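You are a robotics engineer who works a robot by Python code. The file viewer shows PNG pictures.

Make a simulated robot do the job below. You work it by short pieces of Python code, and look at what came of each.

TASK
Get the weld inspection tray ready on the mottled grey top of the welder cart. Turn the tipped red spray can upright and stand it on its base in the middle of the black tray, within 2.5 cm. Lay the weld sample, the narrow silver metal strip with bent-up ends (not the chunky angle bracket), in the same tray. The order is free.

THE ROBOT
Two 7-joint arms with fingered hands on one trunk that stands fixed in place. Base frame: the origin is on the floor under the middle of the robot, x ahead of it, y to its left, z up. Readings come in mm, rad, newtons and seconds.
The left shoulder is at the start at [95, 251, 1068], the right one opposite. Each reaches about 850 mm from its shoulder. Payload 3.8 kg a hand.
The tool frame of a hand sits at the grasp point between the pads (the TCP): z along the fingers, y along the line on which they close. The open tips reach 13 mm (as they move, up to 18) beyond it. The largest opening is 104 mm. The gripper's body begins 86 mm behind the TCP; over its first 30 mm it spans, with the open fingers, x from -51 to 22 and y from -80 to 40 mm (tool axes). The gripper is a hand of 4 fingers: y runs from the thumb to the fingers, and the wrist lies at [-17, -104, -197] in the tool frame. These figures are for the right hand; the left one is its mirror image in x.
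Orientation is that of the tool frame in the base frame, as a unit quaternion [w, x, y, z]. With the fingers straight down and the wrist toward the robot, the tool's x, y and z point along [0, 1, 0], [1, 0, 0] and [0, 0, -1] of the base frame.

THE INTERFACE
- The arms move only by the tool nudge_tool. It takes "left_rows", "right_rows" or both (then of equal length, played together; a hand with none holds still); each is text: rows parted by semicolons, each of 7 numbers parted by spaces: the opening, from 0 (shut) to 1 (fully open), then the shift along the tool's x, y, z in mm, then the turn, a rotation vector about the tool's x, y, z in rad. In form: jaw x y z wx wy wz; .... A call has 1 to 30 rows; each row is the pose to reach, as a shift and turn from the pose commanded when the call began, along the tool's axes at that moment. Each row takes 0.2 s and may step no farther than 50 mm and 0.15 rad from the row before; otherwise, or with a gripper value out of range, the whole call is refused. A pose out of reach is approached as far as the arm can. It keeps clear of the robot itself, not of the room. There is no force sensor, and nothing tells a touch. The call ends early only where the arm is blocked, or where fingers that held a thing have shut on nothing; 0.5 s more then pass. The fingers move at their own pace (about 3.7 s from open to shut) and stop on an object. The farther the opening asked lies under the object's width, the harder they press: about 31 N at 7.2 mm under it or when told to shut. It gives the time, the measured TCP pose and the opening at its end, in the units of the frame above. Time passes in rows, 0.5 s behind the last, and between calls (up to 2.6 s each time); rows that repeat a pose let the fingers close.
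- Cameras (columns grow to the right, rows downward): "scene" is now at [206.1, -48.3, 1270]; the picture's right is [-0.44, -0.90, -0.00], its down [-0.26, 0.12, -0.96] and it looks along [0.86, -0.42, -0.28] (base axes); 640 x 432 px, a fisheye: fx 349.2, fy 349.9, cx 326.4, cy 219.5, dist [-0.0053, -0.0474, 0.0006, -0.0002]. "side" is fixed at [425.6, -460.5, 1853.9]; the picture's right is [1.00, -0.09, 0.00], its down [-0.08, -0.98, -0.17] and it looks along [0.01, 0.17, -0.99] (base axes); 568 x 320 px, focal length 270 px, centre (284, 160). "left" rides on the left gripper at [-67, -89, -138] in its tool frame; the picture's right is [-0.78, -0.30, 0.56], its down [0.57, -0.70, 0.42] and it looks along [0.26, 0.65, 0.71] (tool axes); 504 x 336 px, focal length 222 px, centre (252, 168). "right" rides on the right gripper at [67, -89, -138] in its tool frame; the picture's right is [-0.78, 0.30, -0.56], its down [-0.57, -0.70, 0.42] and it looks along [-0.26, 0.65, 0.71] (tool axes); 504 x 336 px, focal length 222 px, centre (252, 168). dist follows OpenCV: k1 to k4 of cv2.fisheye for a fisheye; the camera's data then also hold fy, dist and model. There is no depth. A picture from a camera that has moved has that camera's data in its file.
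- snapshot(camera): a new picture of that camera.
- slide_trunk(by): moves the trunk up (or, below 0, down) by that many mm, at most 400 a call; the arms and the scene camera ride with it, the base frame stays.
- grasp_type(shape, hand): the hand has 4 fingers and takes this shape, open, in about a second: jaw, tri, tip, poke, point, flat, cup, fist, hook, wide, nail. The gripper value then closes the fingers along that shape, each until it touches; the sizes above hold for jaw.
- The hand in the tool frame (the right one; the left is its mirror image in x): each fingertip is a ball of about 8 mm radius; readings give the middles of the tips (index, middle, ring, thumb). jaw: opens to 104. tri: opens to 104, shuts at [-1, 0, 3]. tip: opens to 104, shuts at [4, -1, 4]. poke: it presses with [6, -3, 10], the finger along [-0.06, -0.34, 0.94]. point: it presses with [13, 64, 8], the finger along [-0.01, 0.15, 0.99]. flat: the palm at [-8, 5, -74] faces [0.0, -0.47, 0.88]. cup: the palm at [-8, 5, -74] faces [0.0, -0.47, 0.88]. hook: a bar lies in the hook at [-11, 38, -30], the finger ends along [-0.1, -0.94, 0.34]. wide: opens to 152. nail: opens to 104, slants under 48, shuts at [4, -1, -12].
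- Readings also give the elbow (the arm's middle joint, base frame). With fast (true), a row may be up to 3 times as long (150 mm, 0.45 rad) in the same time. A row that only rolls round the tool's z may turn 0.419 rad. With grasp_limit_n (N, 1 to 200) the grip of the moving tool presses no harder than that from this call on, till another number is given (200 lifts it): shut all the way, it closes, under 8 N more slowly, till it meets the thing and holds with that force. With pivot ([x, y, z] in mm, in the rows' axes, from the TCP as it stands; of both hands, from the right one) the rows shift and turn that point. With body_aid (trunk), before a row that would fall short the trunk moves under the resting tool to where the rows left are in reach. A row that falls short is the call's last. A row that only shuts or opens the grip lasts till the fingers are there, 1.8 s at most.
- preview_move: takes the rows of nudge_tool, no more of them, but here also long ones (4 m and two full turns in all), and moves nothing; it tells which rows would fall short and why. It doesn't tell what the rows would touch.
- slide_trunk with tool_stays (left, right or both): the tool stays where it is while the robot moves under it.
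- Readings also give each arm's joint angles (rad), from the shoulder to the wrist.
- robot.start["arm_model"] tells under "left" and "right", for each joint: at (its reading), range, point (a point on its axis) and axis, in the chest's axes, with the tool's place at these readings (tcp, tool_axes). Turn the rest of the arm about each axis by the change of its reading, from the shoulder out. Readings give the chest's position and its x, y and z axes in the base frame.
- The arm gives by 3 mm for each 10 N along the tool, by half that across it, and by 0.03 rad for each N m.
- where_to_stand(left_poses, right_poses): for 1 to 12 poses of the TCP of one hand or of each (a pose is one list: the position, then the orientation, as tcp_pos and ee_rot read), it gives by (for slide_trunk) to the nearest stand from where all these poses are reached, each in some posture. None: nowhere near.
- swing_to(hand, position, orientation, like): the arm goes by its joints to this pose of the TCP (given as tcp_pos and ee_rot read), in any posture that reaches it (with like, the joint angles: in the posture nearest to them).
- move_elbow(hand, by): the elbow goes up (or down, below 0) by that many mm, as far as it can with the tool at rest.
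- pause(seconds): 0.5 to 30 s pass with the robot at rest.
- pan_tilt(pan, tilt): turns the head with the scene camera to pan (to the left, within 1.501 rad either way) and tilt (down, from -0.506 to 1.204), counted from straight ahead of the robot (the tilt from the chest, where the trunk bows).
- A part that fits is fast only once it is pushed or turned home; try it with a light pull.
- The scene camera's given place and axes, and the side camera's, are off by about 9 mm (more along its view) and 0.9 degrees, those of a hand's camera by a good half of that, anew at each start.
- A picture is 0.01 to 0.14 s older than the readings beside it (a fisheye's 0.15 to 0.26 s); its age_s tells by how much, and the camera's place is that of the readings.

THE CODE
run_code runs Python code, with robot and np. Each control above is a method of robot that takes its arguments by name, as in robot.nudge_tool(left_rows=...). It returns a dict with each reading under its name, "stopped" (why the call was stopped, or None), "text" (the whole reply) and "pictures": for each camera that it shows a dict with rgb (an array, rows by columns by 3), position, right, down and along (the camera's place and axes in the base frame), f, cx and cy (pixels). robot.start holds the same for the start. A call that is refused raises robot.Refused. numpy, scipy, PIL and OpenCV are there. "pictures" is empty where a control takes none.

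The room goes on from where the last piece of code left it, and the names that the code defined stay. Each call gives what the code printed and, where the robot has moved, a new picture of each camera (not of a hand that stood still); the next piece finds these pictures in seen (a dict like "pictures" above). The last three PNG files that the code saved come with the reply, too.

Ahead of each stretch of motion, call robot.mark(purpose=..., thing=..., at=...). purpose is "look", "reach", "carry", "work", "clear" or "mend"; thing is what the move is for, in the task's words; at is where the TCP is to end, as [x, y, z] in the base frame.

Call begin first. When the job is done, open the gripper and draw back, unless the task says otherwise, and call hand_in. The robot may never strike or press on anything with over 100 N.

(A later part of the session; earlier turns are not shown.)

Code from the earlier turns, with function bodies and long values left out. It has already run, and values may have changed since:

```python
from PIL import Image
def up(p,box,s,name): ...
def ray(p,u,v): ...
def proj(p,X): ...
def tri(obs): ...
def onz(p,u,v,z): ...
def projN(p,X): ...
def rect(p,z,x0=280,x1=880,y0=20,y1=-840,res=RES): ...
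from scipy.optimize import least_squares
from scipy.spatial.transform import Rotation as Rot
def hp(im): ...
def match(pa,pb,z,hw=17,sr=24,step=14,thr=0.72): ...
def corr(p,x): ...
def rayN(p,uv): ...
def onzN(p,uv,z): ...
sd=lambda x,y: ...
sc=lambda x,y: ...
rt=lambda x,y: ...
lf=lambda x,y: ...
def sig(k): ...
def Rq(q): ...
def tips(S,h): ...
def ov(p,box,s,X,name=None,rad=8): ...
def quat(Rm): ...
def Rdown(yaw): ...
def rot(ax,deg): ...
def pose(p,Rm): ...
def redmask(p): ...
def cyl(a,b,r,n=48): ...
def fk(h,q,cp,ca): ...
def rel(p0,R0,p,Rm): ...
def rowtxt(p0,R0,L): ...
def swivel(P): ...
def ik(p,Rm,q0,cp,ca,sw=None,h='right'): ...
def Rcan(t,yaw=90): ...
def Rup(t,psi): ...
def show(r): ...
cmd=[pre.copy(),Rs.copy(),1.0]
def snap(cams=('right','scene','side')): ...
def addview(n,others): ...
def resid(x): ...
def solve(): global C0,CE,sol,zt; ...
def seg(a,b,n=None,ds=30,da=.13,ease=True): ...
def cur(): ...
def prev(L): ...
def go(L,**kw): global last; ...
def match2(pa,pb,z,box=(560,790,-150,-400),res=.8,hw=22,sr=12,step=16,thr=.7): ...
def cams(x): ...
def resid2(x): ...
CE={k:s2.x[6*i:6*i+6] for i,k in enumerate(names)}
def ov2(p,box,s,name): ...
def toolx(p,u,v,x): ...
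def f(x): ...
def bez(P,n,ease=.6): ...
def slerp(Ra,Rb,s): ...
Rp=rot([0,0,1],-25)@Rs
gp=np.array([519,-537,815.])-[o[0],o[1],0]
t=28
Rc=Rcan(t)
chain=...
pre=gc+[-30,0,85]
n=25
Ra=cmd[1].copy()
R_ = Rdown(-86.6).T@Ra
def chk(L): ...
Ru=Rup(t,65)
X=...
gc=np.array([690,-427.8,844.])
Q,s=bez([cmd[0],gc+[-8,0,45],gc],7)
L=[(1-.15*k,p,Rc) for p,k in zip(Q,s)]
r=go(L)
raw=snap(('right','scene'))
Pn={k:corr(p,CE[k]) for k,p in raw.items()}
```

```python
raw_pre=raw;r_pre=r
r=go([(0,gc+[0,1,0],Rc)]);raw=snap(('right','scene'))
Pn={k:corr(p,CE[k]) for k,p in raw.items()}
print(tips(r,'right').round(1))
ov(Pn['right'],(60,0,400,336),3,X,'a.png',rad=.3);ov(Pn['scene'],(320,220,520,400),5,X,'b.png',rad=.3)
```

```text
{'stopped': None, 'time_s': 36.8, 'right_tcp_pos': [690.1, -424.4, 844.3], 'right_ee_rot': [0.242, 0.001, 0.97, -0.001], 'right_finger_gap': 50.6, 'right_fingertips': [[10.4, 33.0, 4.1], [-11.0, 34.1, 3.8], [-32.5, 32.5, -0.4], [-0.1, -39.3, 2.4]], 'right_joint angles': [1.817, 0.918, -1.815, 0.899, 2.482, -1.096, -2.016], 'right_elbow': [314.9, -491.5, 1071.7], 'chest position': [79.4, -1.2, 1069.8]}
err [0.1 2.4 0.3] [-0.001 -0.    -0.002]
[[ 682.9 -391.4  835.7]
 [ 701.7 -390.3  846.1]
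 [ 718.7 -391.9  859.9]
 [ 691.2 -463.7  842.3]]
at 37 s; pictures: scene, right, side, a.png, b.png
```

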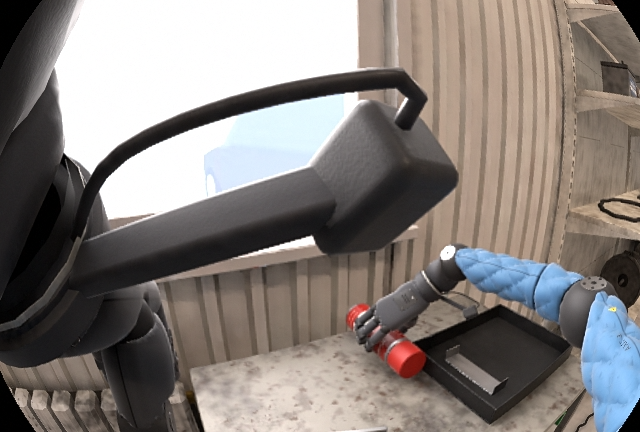

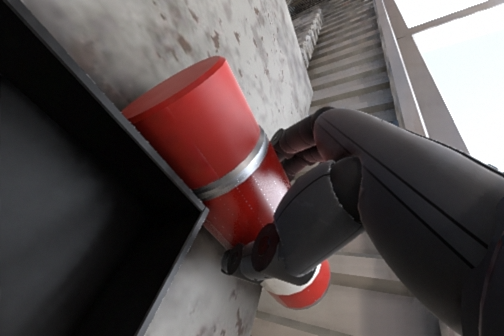

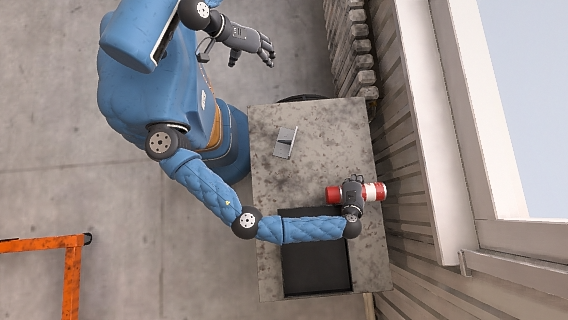

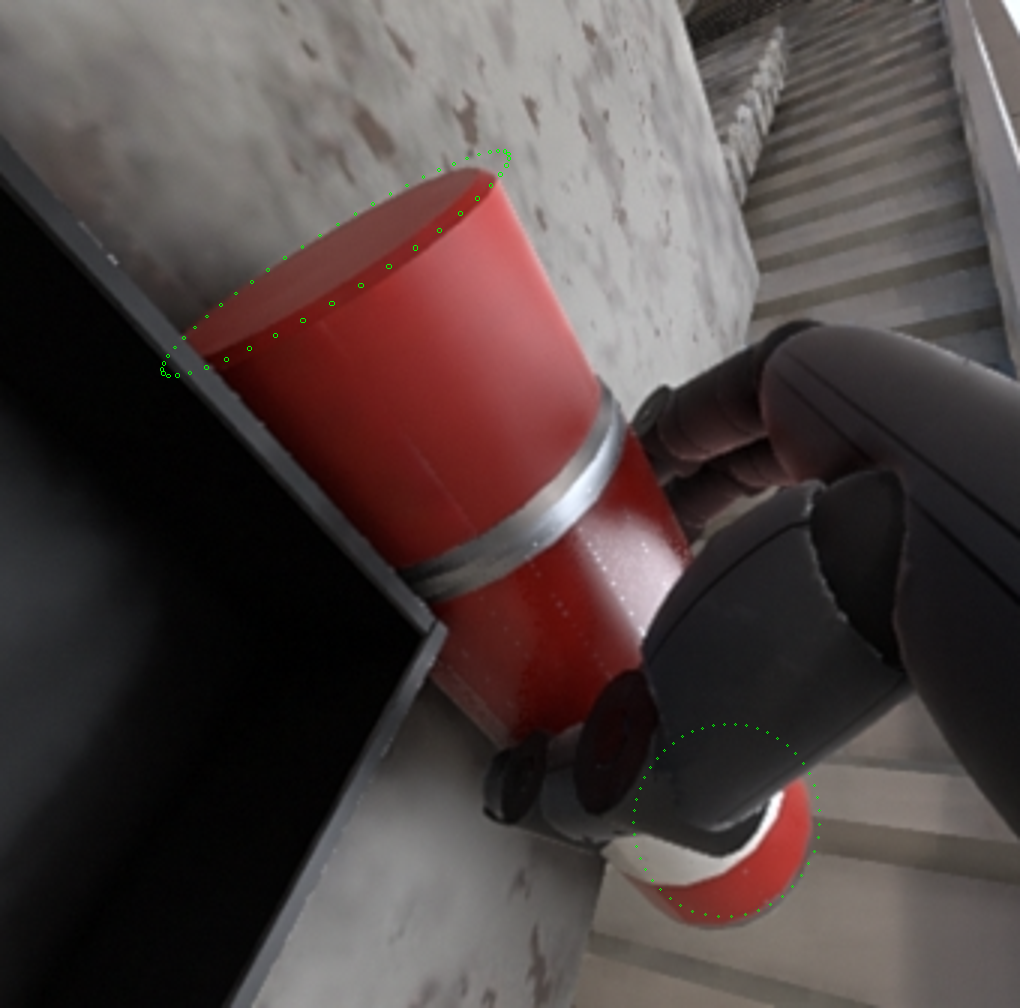

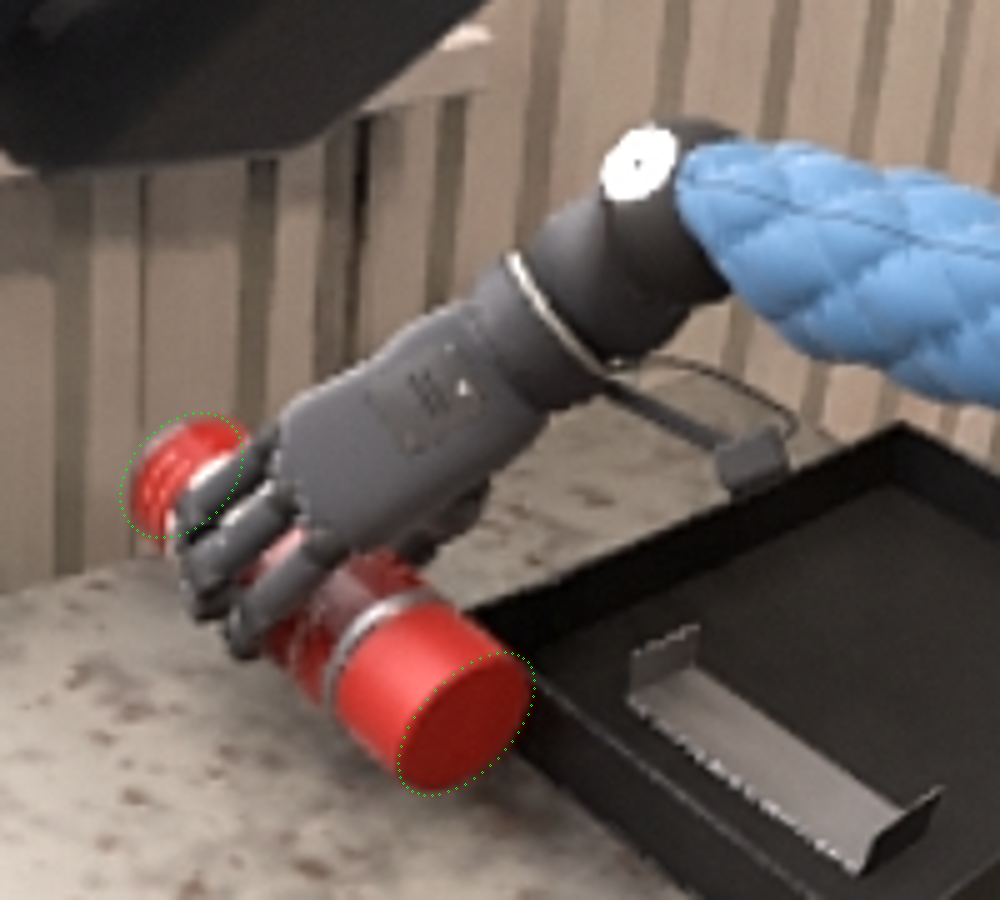

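```python
raw_g=raw;r_g=r
robot.mark(purpose='carry',thing='red spray can',at=[519,-612,923])
L=[(0,gc+d,Rc) for d in np.array([[0,2,6],[-1,3,16],[-4,3,31],[-9,2,48],[-15,0,64]])]
r=go(L);raw=snap(('right','scene'))
Image.fromarray(np.hstack([raw_g['right']['rgb'][:,80:380],raw['right']['rgb'][:,80:380]])).resize((1500,840),Image.BICUBIC).save('a.png')
```

```text
{'stopped': None, 'time_s': 38.4, 'right_tcp_pos': [674.3, -427.4, 908.7], 'right_ee_rot': [0.241, 0.001, 0.971, -0.001], 'right_finger_gap': 50.2, 'right_fingertips': [[10.4, 33.0, 4.1], [-11.0, 34.1, 3.8], [-32.5, 32.5, -0.4], [-0.1, -39.3, 2.4]], 'right_joint angles': [1.948, 0.993, -1.789, 1.021, 2.391, -1.164, -1.874], 'right_elbow': [294.5, -504.7, 1096.8], 'chest position': [82.0, -1.6, 1069.9]}
err [-0.7  0.4  0.7] [-0.001  0.002 -0.002]
at 38 s; pictures: scene, right, side, a.png
```

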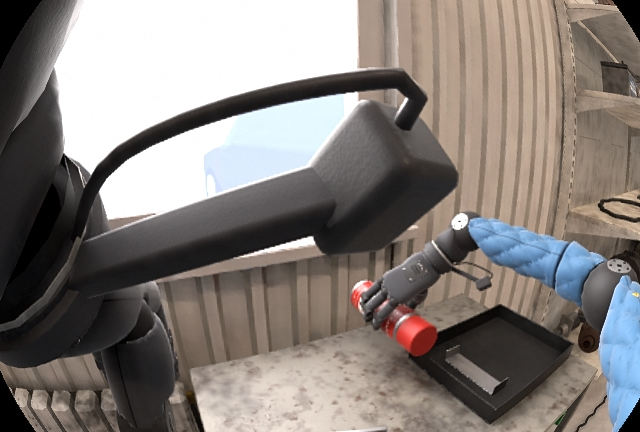

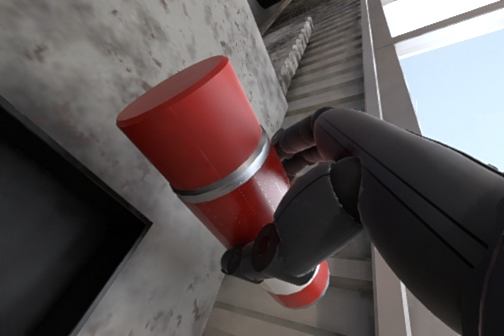

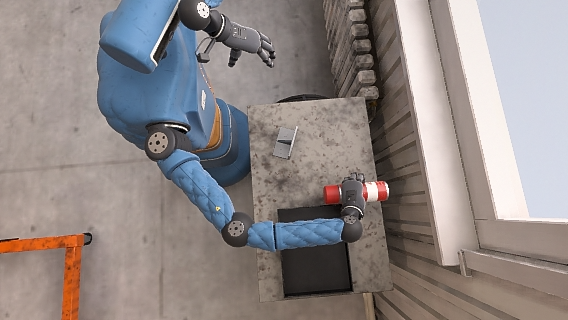

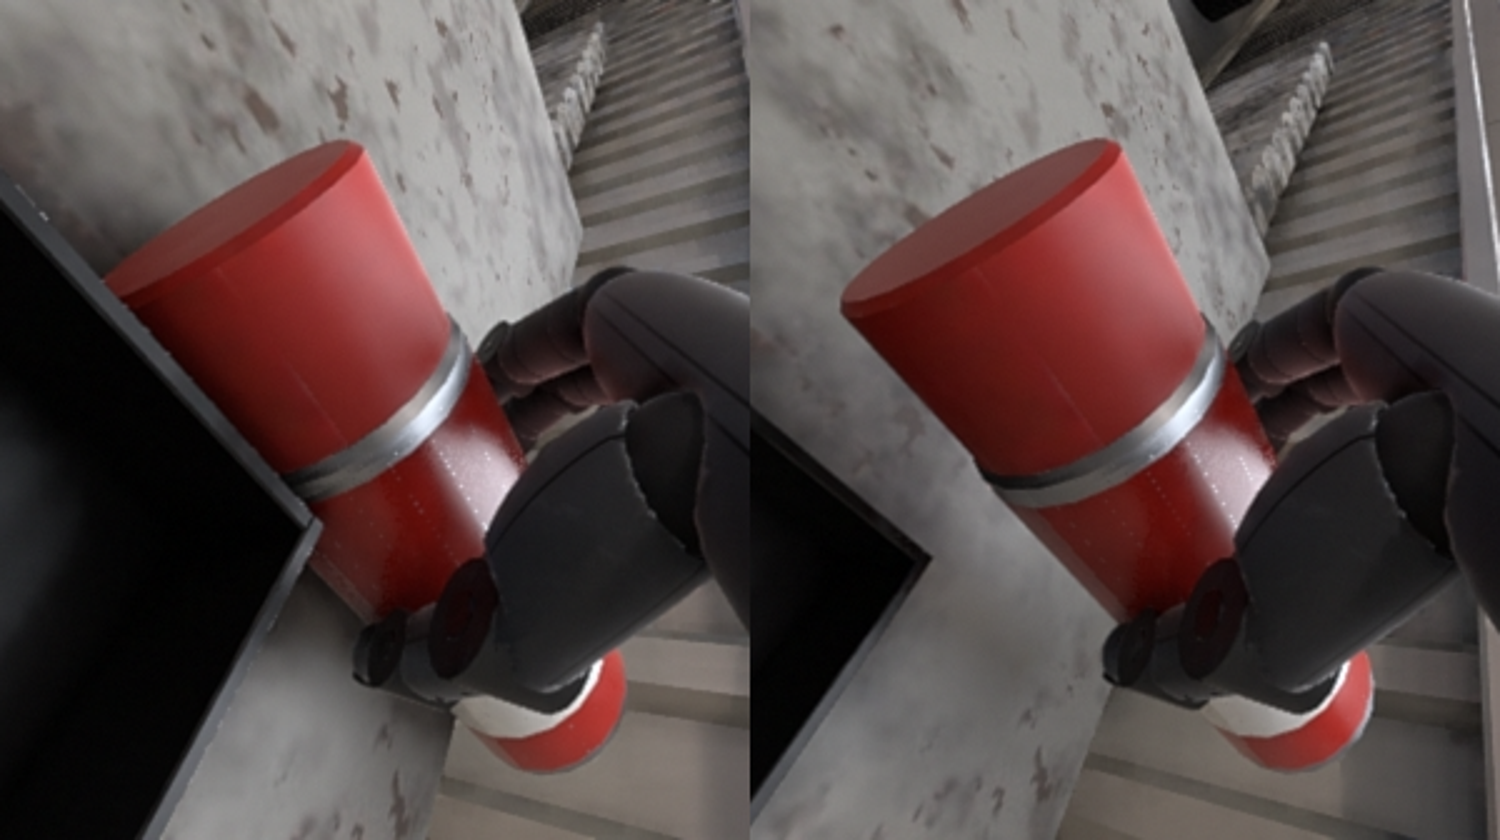

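```python
raw_l=raw
Ru=Rup(t,65);ctr=np.array([519,-612,818.])
base_t=Rq(r_g['right_ee_rot']).T@(np.array([795,-428.5,847.5])-r_g['right_tcp_pos']);print(base_t)
gu=ctr-Ru@base_t;print(gu)
n=24
Q,s=bez([cmd[0],cmd[0]+[-25,-10,60],[570,-540,1005],gu+[0,0,90],gu+[0,0,42]],n,.4)
L=[(0,p,slerp(Rc,Ru,min(1,k*1.05))) for p,k in zip(Q,s)]
chk(L)
cap_t=Rq(r_g['right_ee_rot']).T@(np.array([585.5,-427.5,847.5])-r_g['right_tcp_pos'])
print([round(cyl(p+Rm@cap_t,p+Rm@base_t,33)[:,2].min()) for j,p,Rm in L])
if prev(L+[(0,gu,Ru)]):
    r=go(L);raw=snap(('right','scene','side','left'))
    Pn={k:corr(p,CE[k]) for k,p in raw.items()}
    Rt=Rq(r['right_ee_rot']);pt=np.array(r['right_tcp_pos']);X=cyl(pt+Rt@cap_t,pt+Rt@base_t,32.5)
    ov(Pn['right'],(60,0,400,336),3,X,'a.png',rad=.3);ov(Pn['scene'],(420,220,620,420),5,X,'b.png',rad=.3);ov(Pn['side'],(260,195,370,305),8,X,'c.png',rad=.3)
```

```text
[-94.11561614  -3.85023182  46.45951478]
[ 523.82635863 -610.76026514  922.91057773]
max step 14.06455443507408 0.12386962008718005 0.12386962008717992
[882, 885, 888, 890, 892, 893, 893, 893, 892, 891, 890, 889, 888, 887, 886, 886, 885, 885, 884, 883, 880, 875, 867, 860]
every row is in reach
right fingertips at the last pose, as now bent (base frame): [[557.0, -617.0, 930.0], [554.0, -627.0, 911.0], [547.0, -638.0, 895.0], [489.0, -592.0, 922.0]]
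{'stopped': None, 'time_s': 43.7, 'right_tcp_pos': [523.6, -612.8, 965.5], 'right_ee_rot': [-0.276, 0.722, 0.46, 0.436], 'right_finger_gap': 50.3, 'right_fingertips': [[10.4, 33.0, 4.1], [-11.0, 34.1, 3.8], [-32.5, 32.5, -0.4], [-1.1, -39.8, 3.0]], 'right_joint angles': [1.803, 1.672, -1.66, 1.223, 2.721, -0.908, -0.08], 'right_elbow': [95.3, -571.8, 1062.0], 'chest position': [81.1, -2.7, 1070.0]}
err [-0.2 -2.   0.6] [ 0.001 -0.004 -0.001]
at 44 s; pictures: scene, right, side, a.png, b.png, c.png
```

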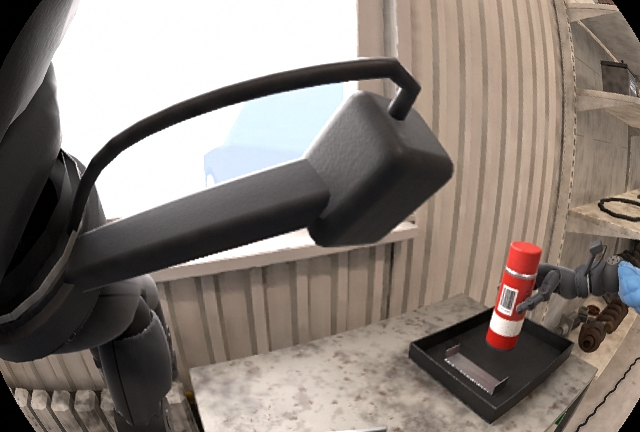

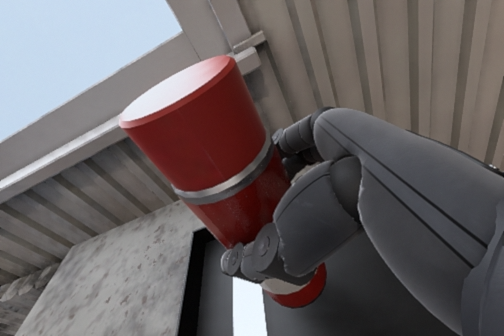

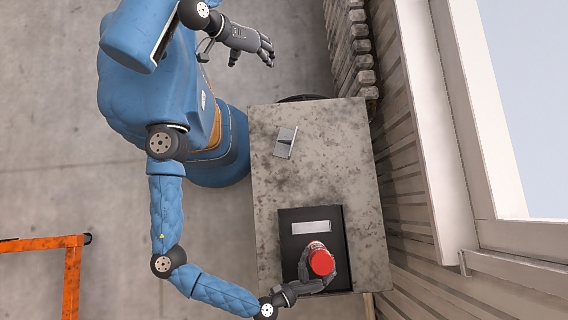

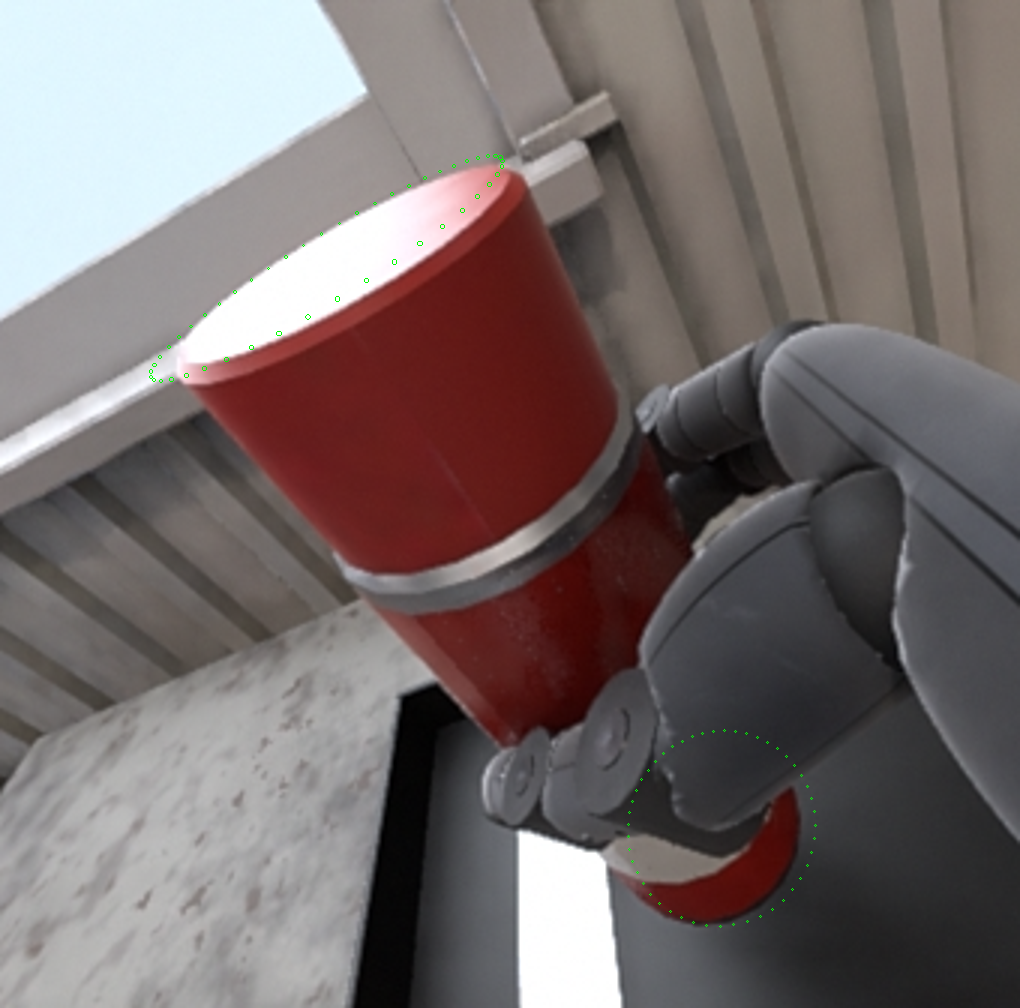

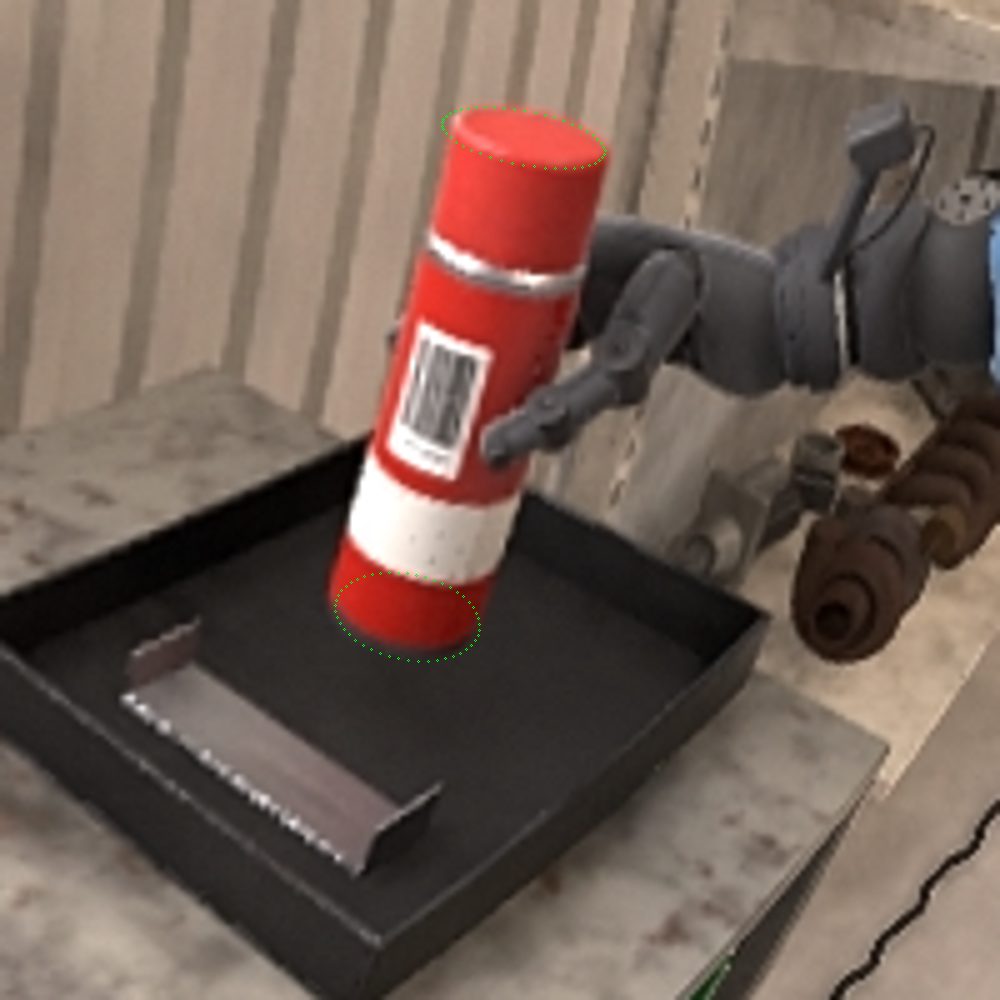

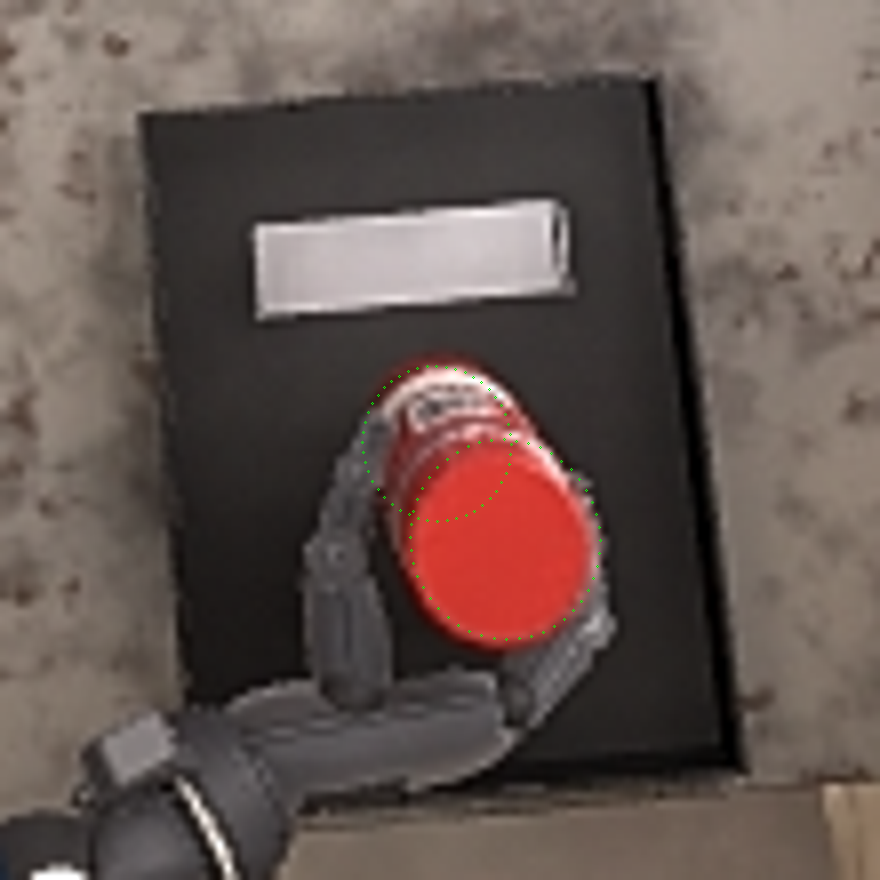

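```python
R3=lambda u,v:(Pn['right'],60+u/3,v/3);S5=lambda u,v:(Pn['scene'],420+u/5,220+v/5)
capE=[R3(185,388),R3(330,548),R3(528,183),R3(612,380),S5(452,130),S5(606,165)]
bodyE=[R3(385,618),R3(500,742),R3(645,440),R3(690,552),R3(622,883),R3(795,795),S5(419,265),S5(330,595),S5(577,305),S5(485,615)]
zc=(pt+Rt@cap_t)[2];zb=(pt+Rt@base_t)[2]
def f(x):
    a=np.array([x[0],x[1],zc]);b=np.array([x[2],x[3],zb]);d=(a-b)/np.linalg.norm(a-b);res=[]
    for E_,rad in((capE,x[4]),(bodyE,x[5])):
        for e in E_:
            o,v=ray(*e);n_=np.cross(v,d);n_/=np.linalg.norm(n_);res.append(abs((o-a)@n_)-rad)
    res+=list(.4*(onz(Pn['side'],260+503/8,195+553/8,zc)-a)[:2])
    return res
s=least_squares(f,[519,-614,519,-614,32,33]);print(s.x.round(1),np.round(s.fun,1),zc,zb)
a=np.array([s.x[0],s.x[1],zc]);b=np.array([s.x[2],s.x[3],zb]);d=(a-b)/np.linalg.norm(a-b);print(d,np.degrees(np.arccos(d[2])))
print('tray',np.mean([onz(Pn['side'],260+u/8,195+v/8,855) for u,v in[(138,115),(660,74),(746,772)]][::2],0))
print('strip',[onz(Pn['side'],260+u/8,195+v/8,835).round() for u,v in[(253,226),(260,318),(563,200),(573,292)]])
im=Image.fromarray((255*(raw['scene']['rgb']/255.)**.5).astype(np.uint8));q=dict(Pn['scene']);q['rgb']=np.array(im)
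ov(q,(475,320,530,365),16,cyl(a,b,31),'a.png',rad=.2)
```

```text
[ 517.3 -617.7  518.8 -609.    31.4   32.8] [ 0.4  0.1  0.1 -0.1 -0.2 -0.3 -0.3 -0.9 -0.1 -0.7 -0.1 -0.3  0.1  0.9  0.2  1.2  0.1 -0.5] 1070.0728136281878 860.5714316589128
[-0.00691761 -0.04159687  0.99911053] 2.416773887783878
tray [ 518.69014529 -611.20567421  855.        ]
strip [array([ 448., -516.,  835.]), array([ 447., -557.,  835.]), array([ 590., -517.,  835.]), array([ 590., -558.,  835.])]
at 44 s; pictures: a.png
```

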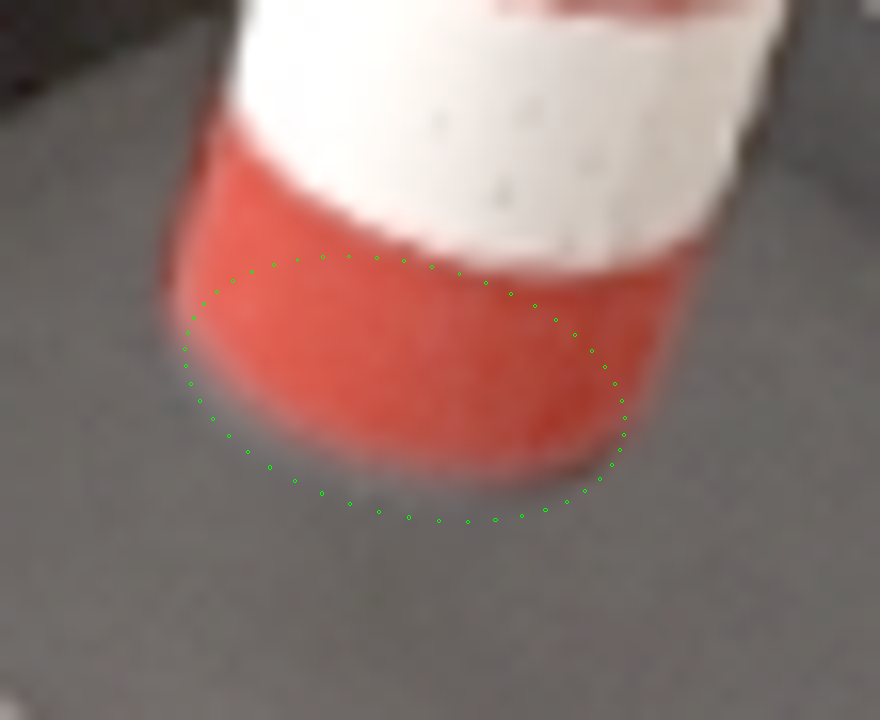

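```python
w=np.cross(d,[0,0,1.]);Rf=Rot.from_rotvec(w).as_matrix()@Ru
base_t=Rt.T@(b-pt);cap_t=Rt.T@(a-pt)
gu=np.array([519,-612.5,818.])-Rf@base_t;print(gu)
p0=cmd[0].copy()
L=[(0,p0+(gu-p0)*k,slerp(Ru,Rf,min(1,k*1.3))) for k in (.18,.4,.6,.76,.87,.95,1)]
if prev(L):
    raw_h=raw;r=go(L);raw=snap(('right','scene','side'))
    Image.fromarray(np.hstack([raw_h['right']['rgb'][:,80:380],raw['right']['rgb'][:,80:380]])).resize((1500,840),Image.BICUBIC).save('a.png')
    q=dict(raw['scene']);q['rgb']=(255*(q['rgb']/255.)**.6).astype(np.uint8);up(q,(440,290,560,400),8,'b.png')
```

```text
[ 524.93430581 -611.75346839  922.93741985]
every row is in reach
right fingertips at the last pose, as now bent (base frame): [[558.0, -618.0, 930.0], [555.0, -628.0, 912.0], [548.0, -641.0, 896.0], [490.0, -593.0, 920.0]]
{'stopped': None, 'time_s': 45.4, 'right_tcp_pos': [524.4, -612.1, 923.6], 'right_ee_rot': [-0.267, 0.73, 0.466, 0.424], 'right_finger_gap': 49.0, 'right_fingertips': [[10.4, 33.0, 4.1], [-11.0, 34.1, 3.8], [-32.6, 32.1, 0.6], [1.7, -40.3, 3.2]], 'right_joint angles': [1.751, 1.655, -1.733, 1.22, 2.824, -0.845, -0.22], 'right_elbow': [101.2, -575.3, 1063.3], 'chest position': [81.3, -2.6, 1070.0]}
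err [-0.5 -0.3  0.7] [ 0.009  0.002 -0.001]
at 45 s; pictures: scene, right, side, a.png, b.png
```

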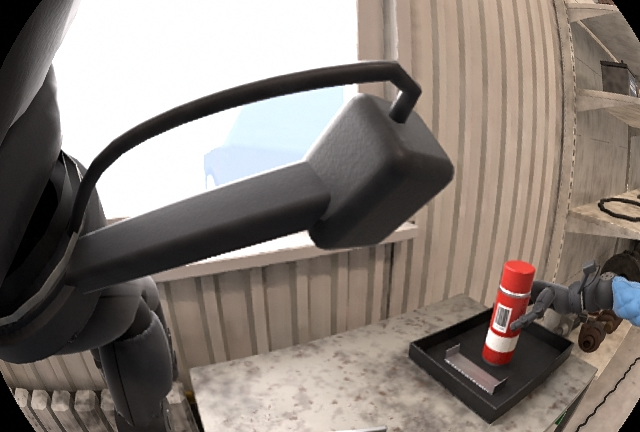

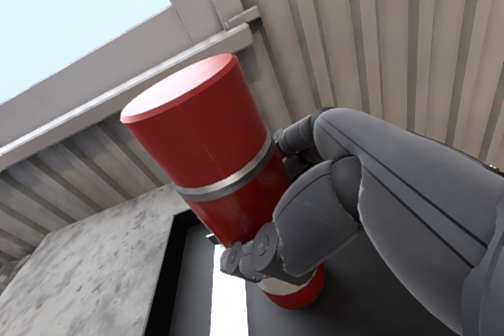

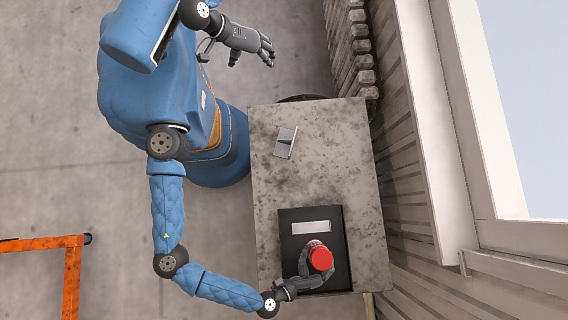

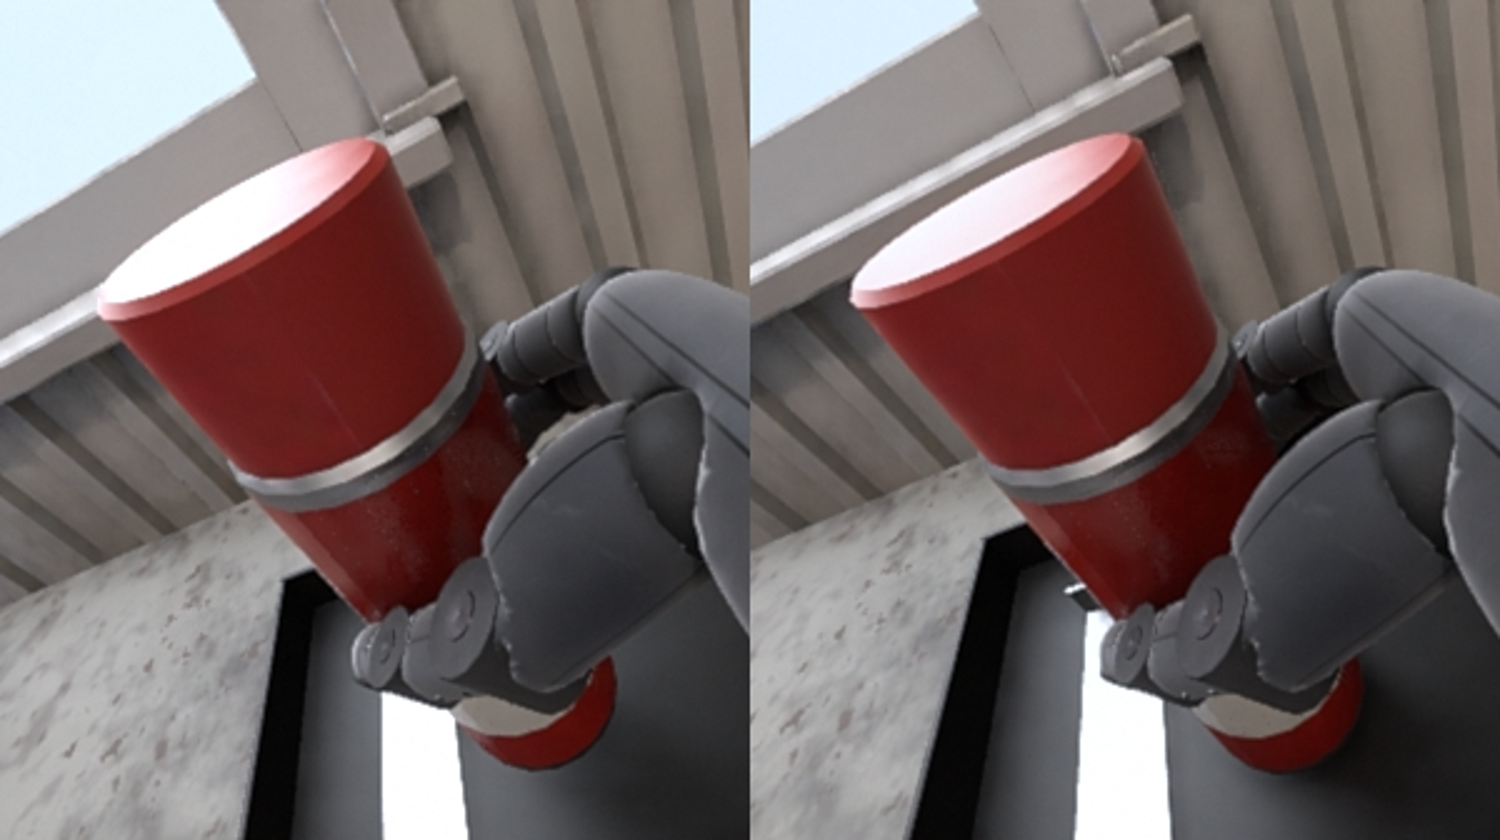

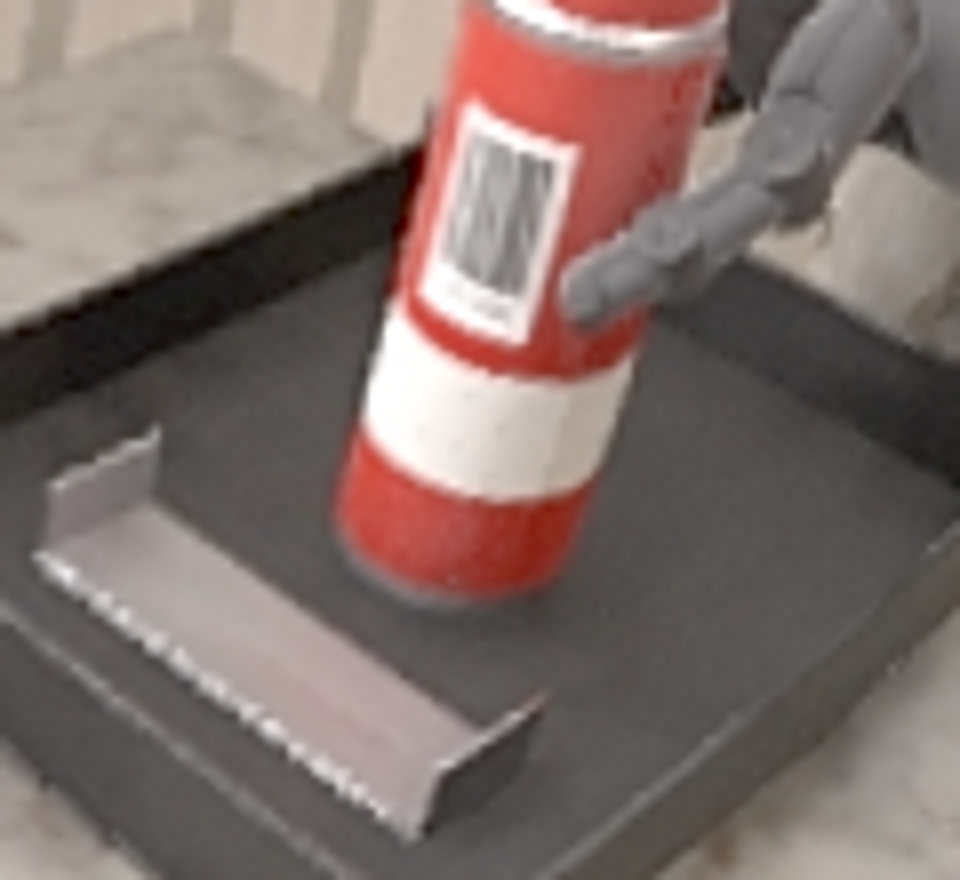

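```python
bk=-np.array([np.cos(np.radians(65)),np.sin(np.radians(65)),0])
end=gu+bk*115+[-45,10,65]
robot.mark(purpose='clear',thing='red spray can',at=[float(v) for v in end.round()])
Q,s=bez([gu,gu+bk*50+[0,0,10],gu+bk*105+[0,0,30],end],9)
Lb=[(1,p,Rf) for p in Q]
if prev(Lb):
    r=go([(1,gu,Rf)])
    if r['right_finger_gap']>92:
        r=go(Lb)
    raw=snap(('right','scene','side','left'));Pn={k:corr(p,CE[k]) for k,p in raw.items()}
    X=cyl([519,-611.5,1028],[519,-611.5,818.5],32)
    ov(Pn['scene'],(400,230,600,430),5,X,'b.png',rad=.3);ov(Pn['side'],(240,90,400,310),5,X,'c.png',rad=.3)
```

```text
every row is in reach
right fingertips at the last pose, as now bent (base frame): [[465.0, -712.0, 995.0], [461.0, -722.0, 977.0], [454.0, -734.0, 961.0], [396.0, -686.0, 987.0]]
{'stopped': None, 'time_s': 47.9, 'right_tcp_pos': [525.6, -611.0, 922.6], 'right_ee_rot': [-0.267, 0.73, 0.466, 0.424], 'right_finger_gap': 96.5, 'right_fingertips': [[12.2, 56.9, 3.1], [-11.2, 59.3, 4.0], [-35.0, 59.7, -0.1], [-0.4, -60.3, 1.1]], 'right_joint angles': [1.749, 1.653, -1.737, 1.218, 2.827, -0.845, -0.223], 'right_elbow': [101.2, -575.3, 1063.3], 'chest position': [81.0, -2.4, 1070.0]}
err [ 0.7  0.8 -0.3] [ 0.009  0.002 -0.001]
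{'stopped': None, 'time_s': 50.2, 'right_tcp_pos': [432.8, -707.1, 989.0], 'right_ee_rot': [-0.266, 0.73, 0.467, 0.422], 'right_finger_gap': 96.5, 'right_fingertips': [[12.2, 56.9, 3.1], [-11.2, 59.3, 4.0], [-35.0, 59.7, -0.1], [-0.4, -60.3, 1.1]], 'right_joint angles': [1.805, 1.681, -1.55, 0.808, 2.677, -1.325, -0.199], 'right_elbow': [87.9, -573.6, 1067.4], 'chest position': [80.9, -2.6, 1070.0]}
err [ 1.5 -1.1  1.1] [0.005 0.004 0.   ]
at 50 s; pictures: scene, right, side, b.png, c.png
```

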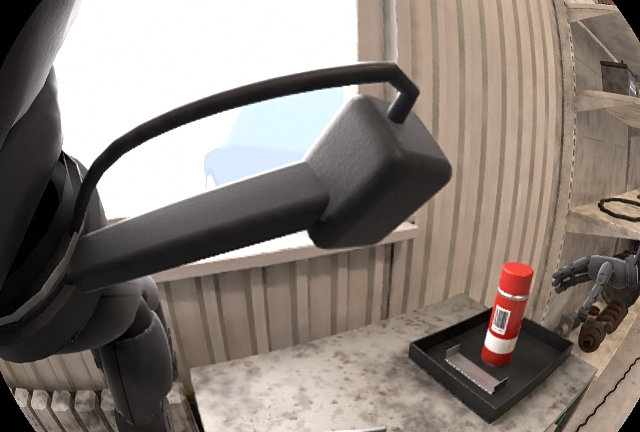

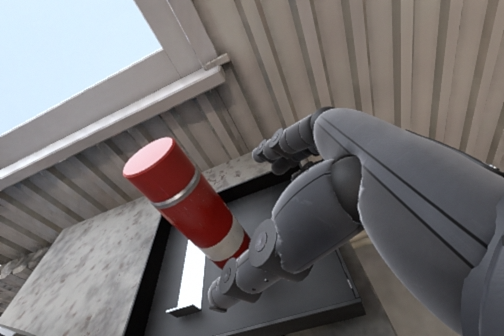

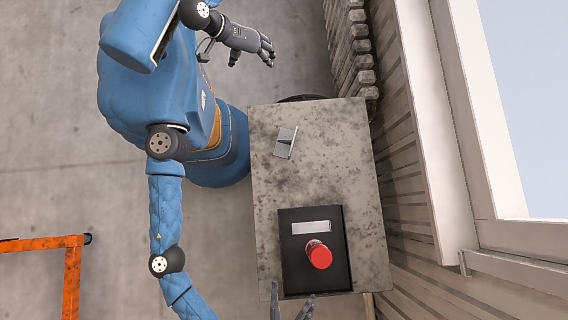

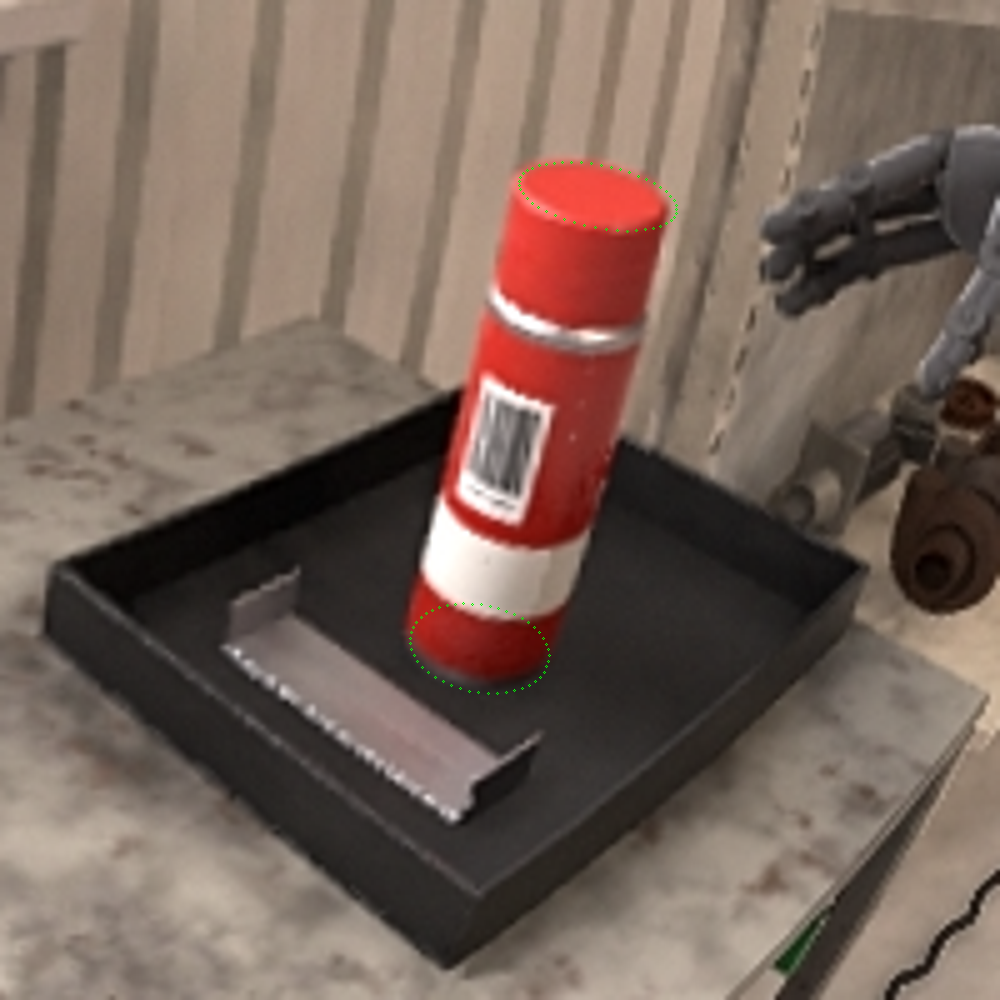

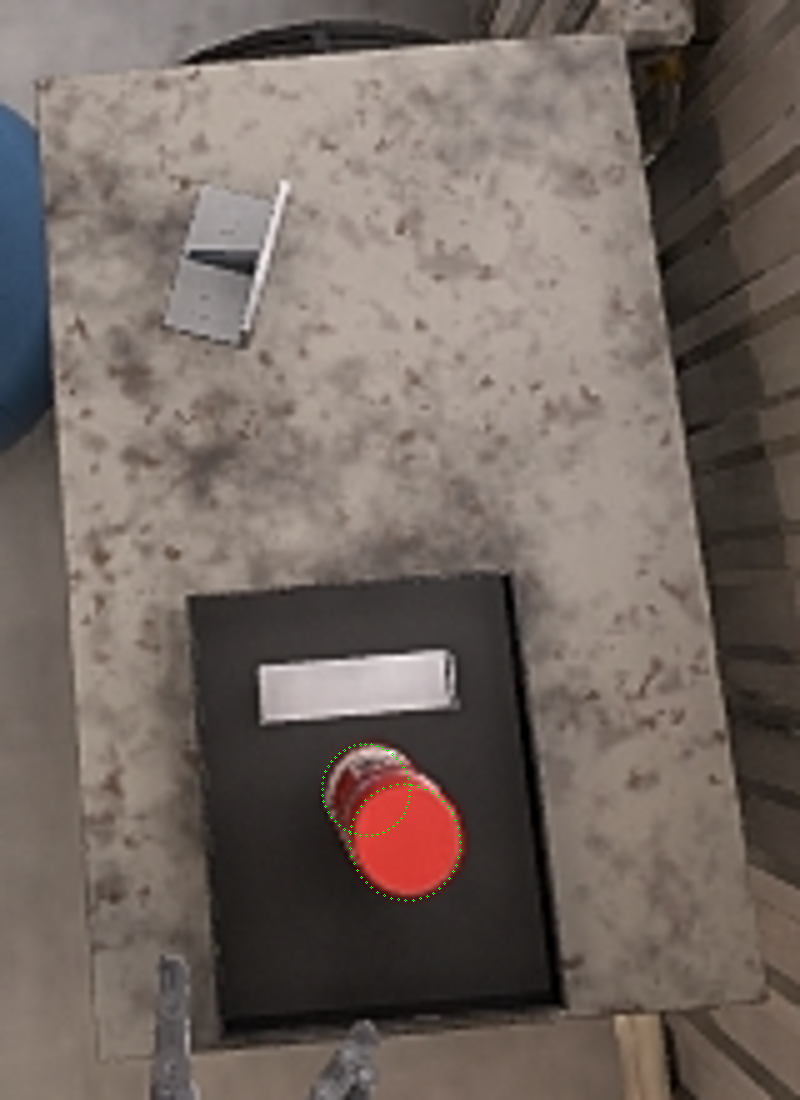

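Request:
hand_in()

```text
Handed in.
```

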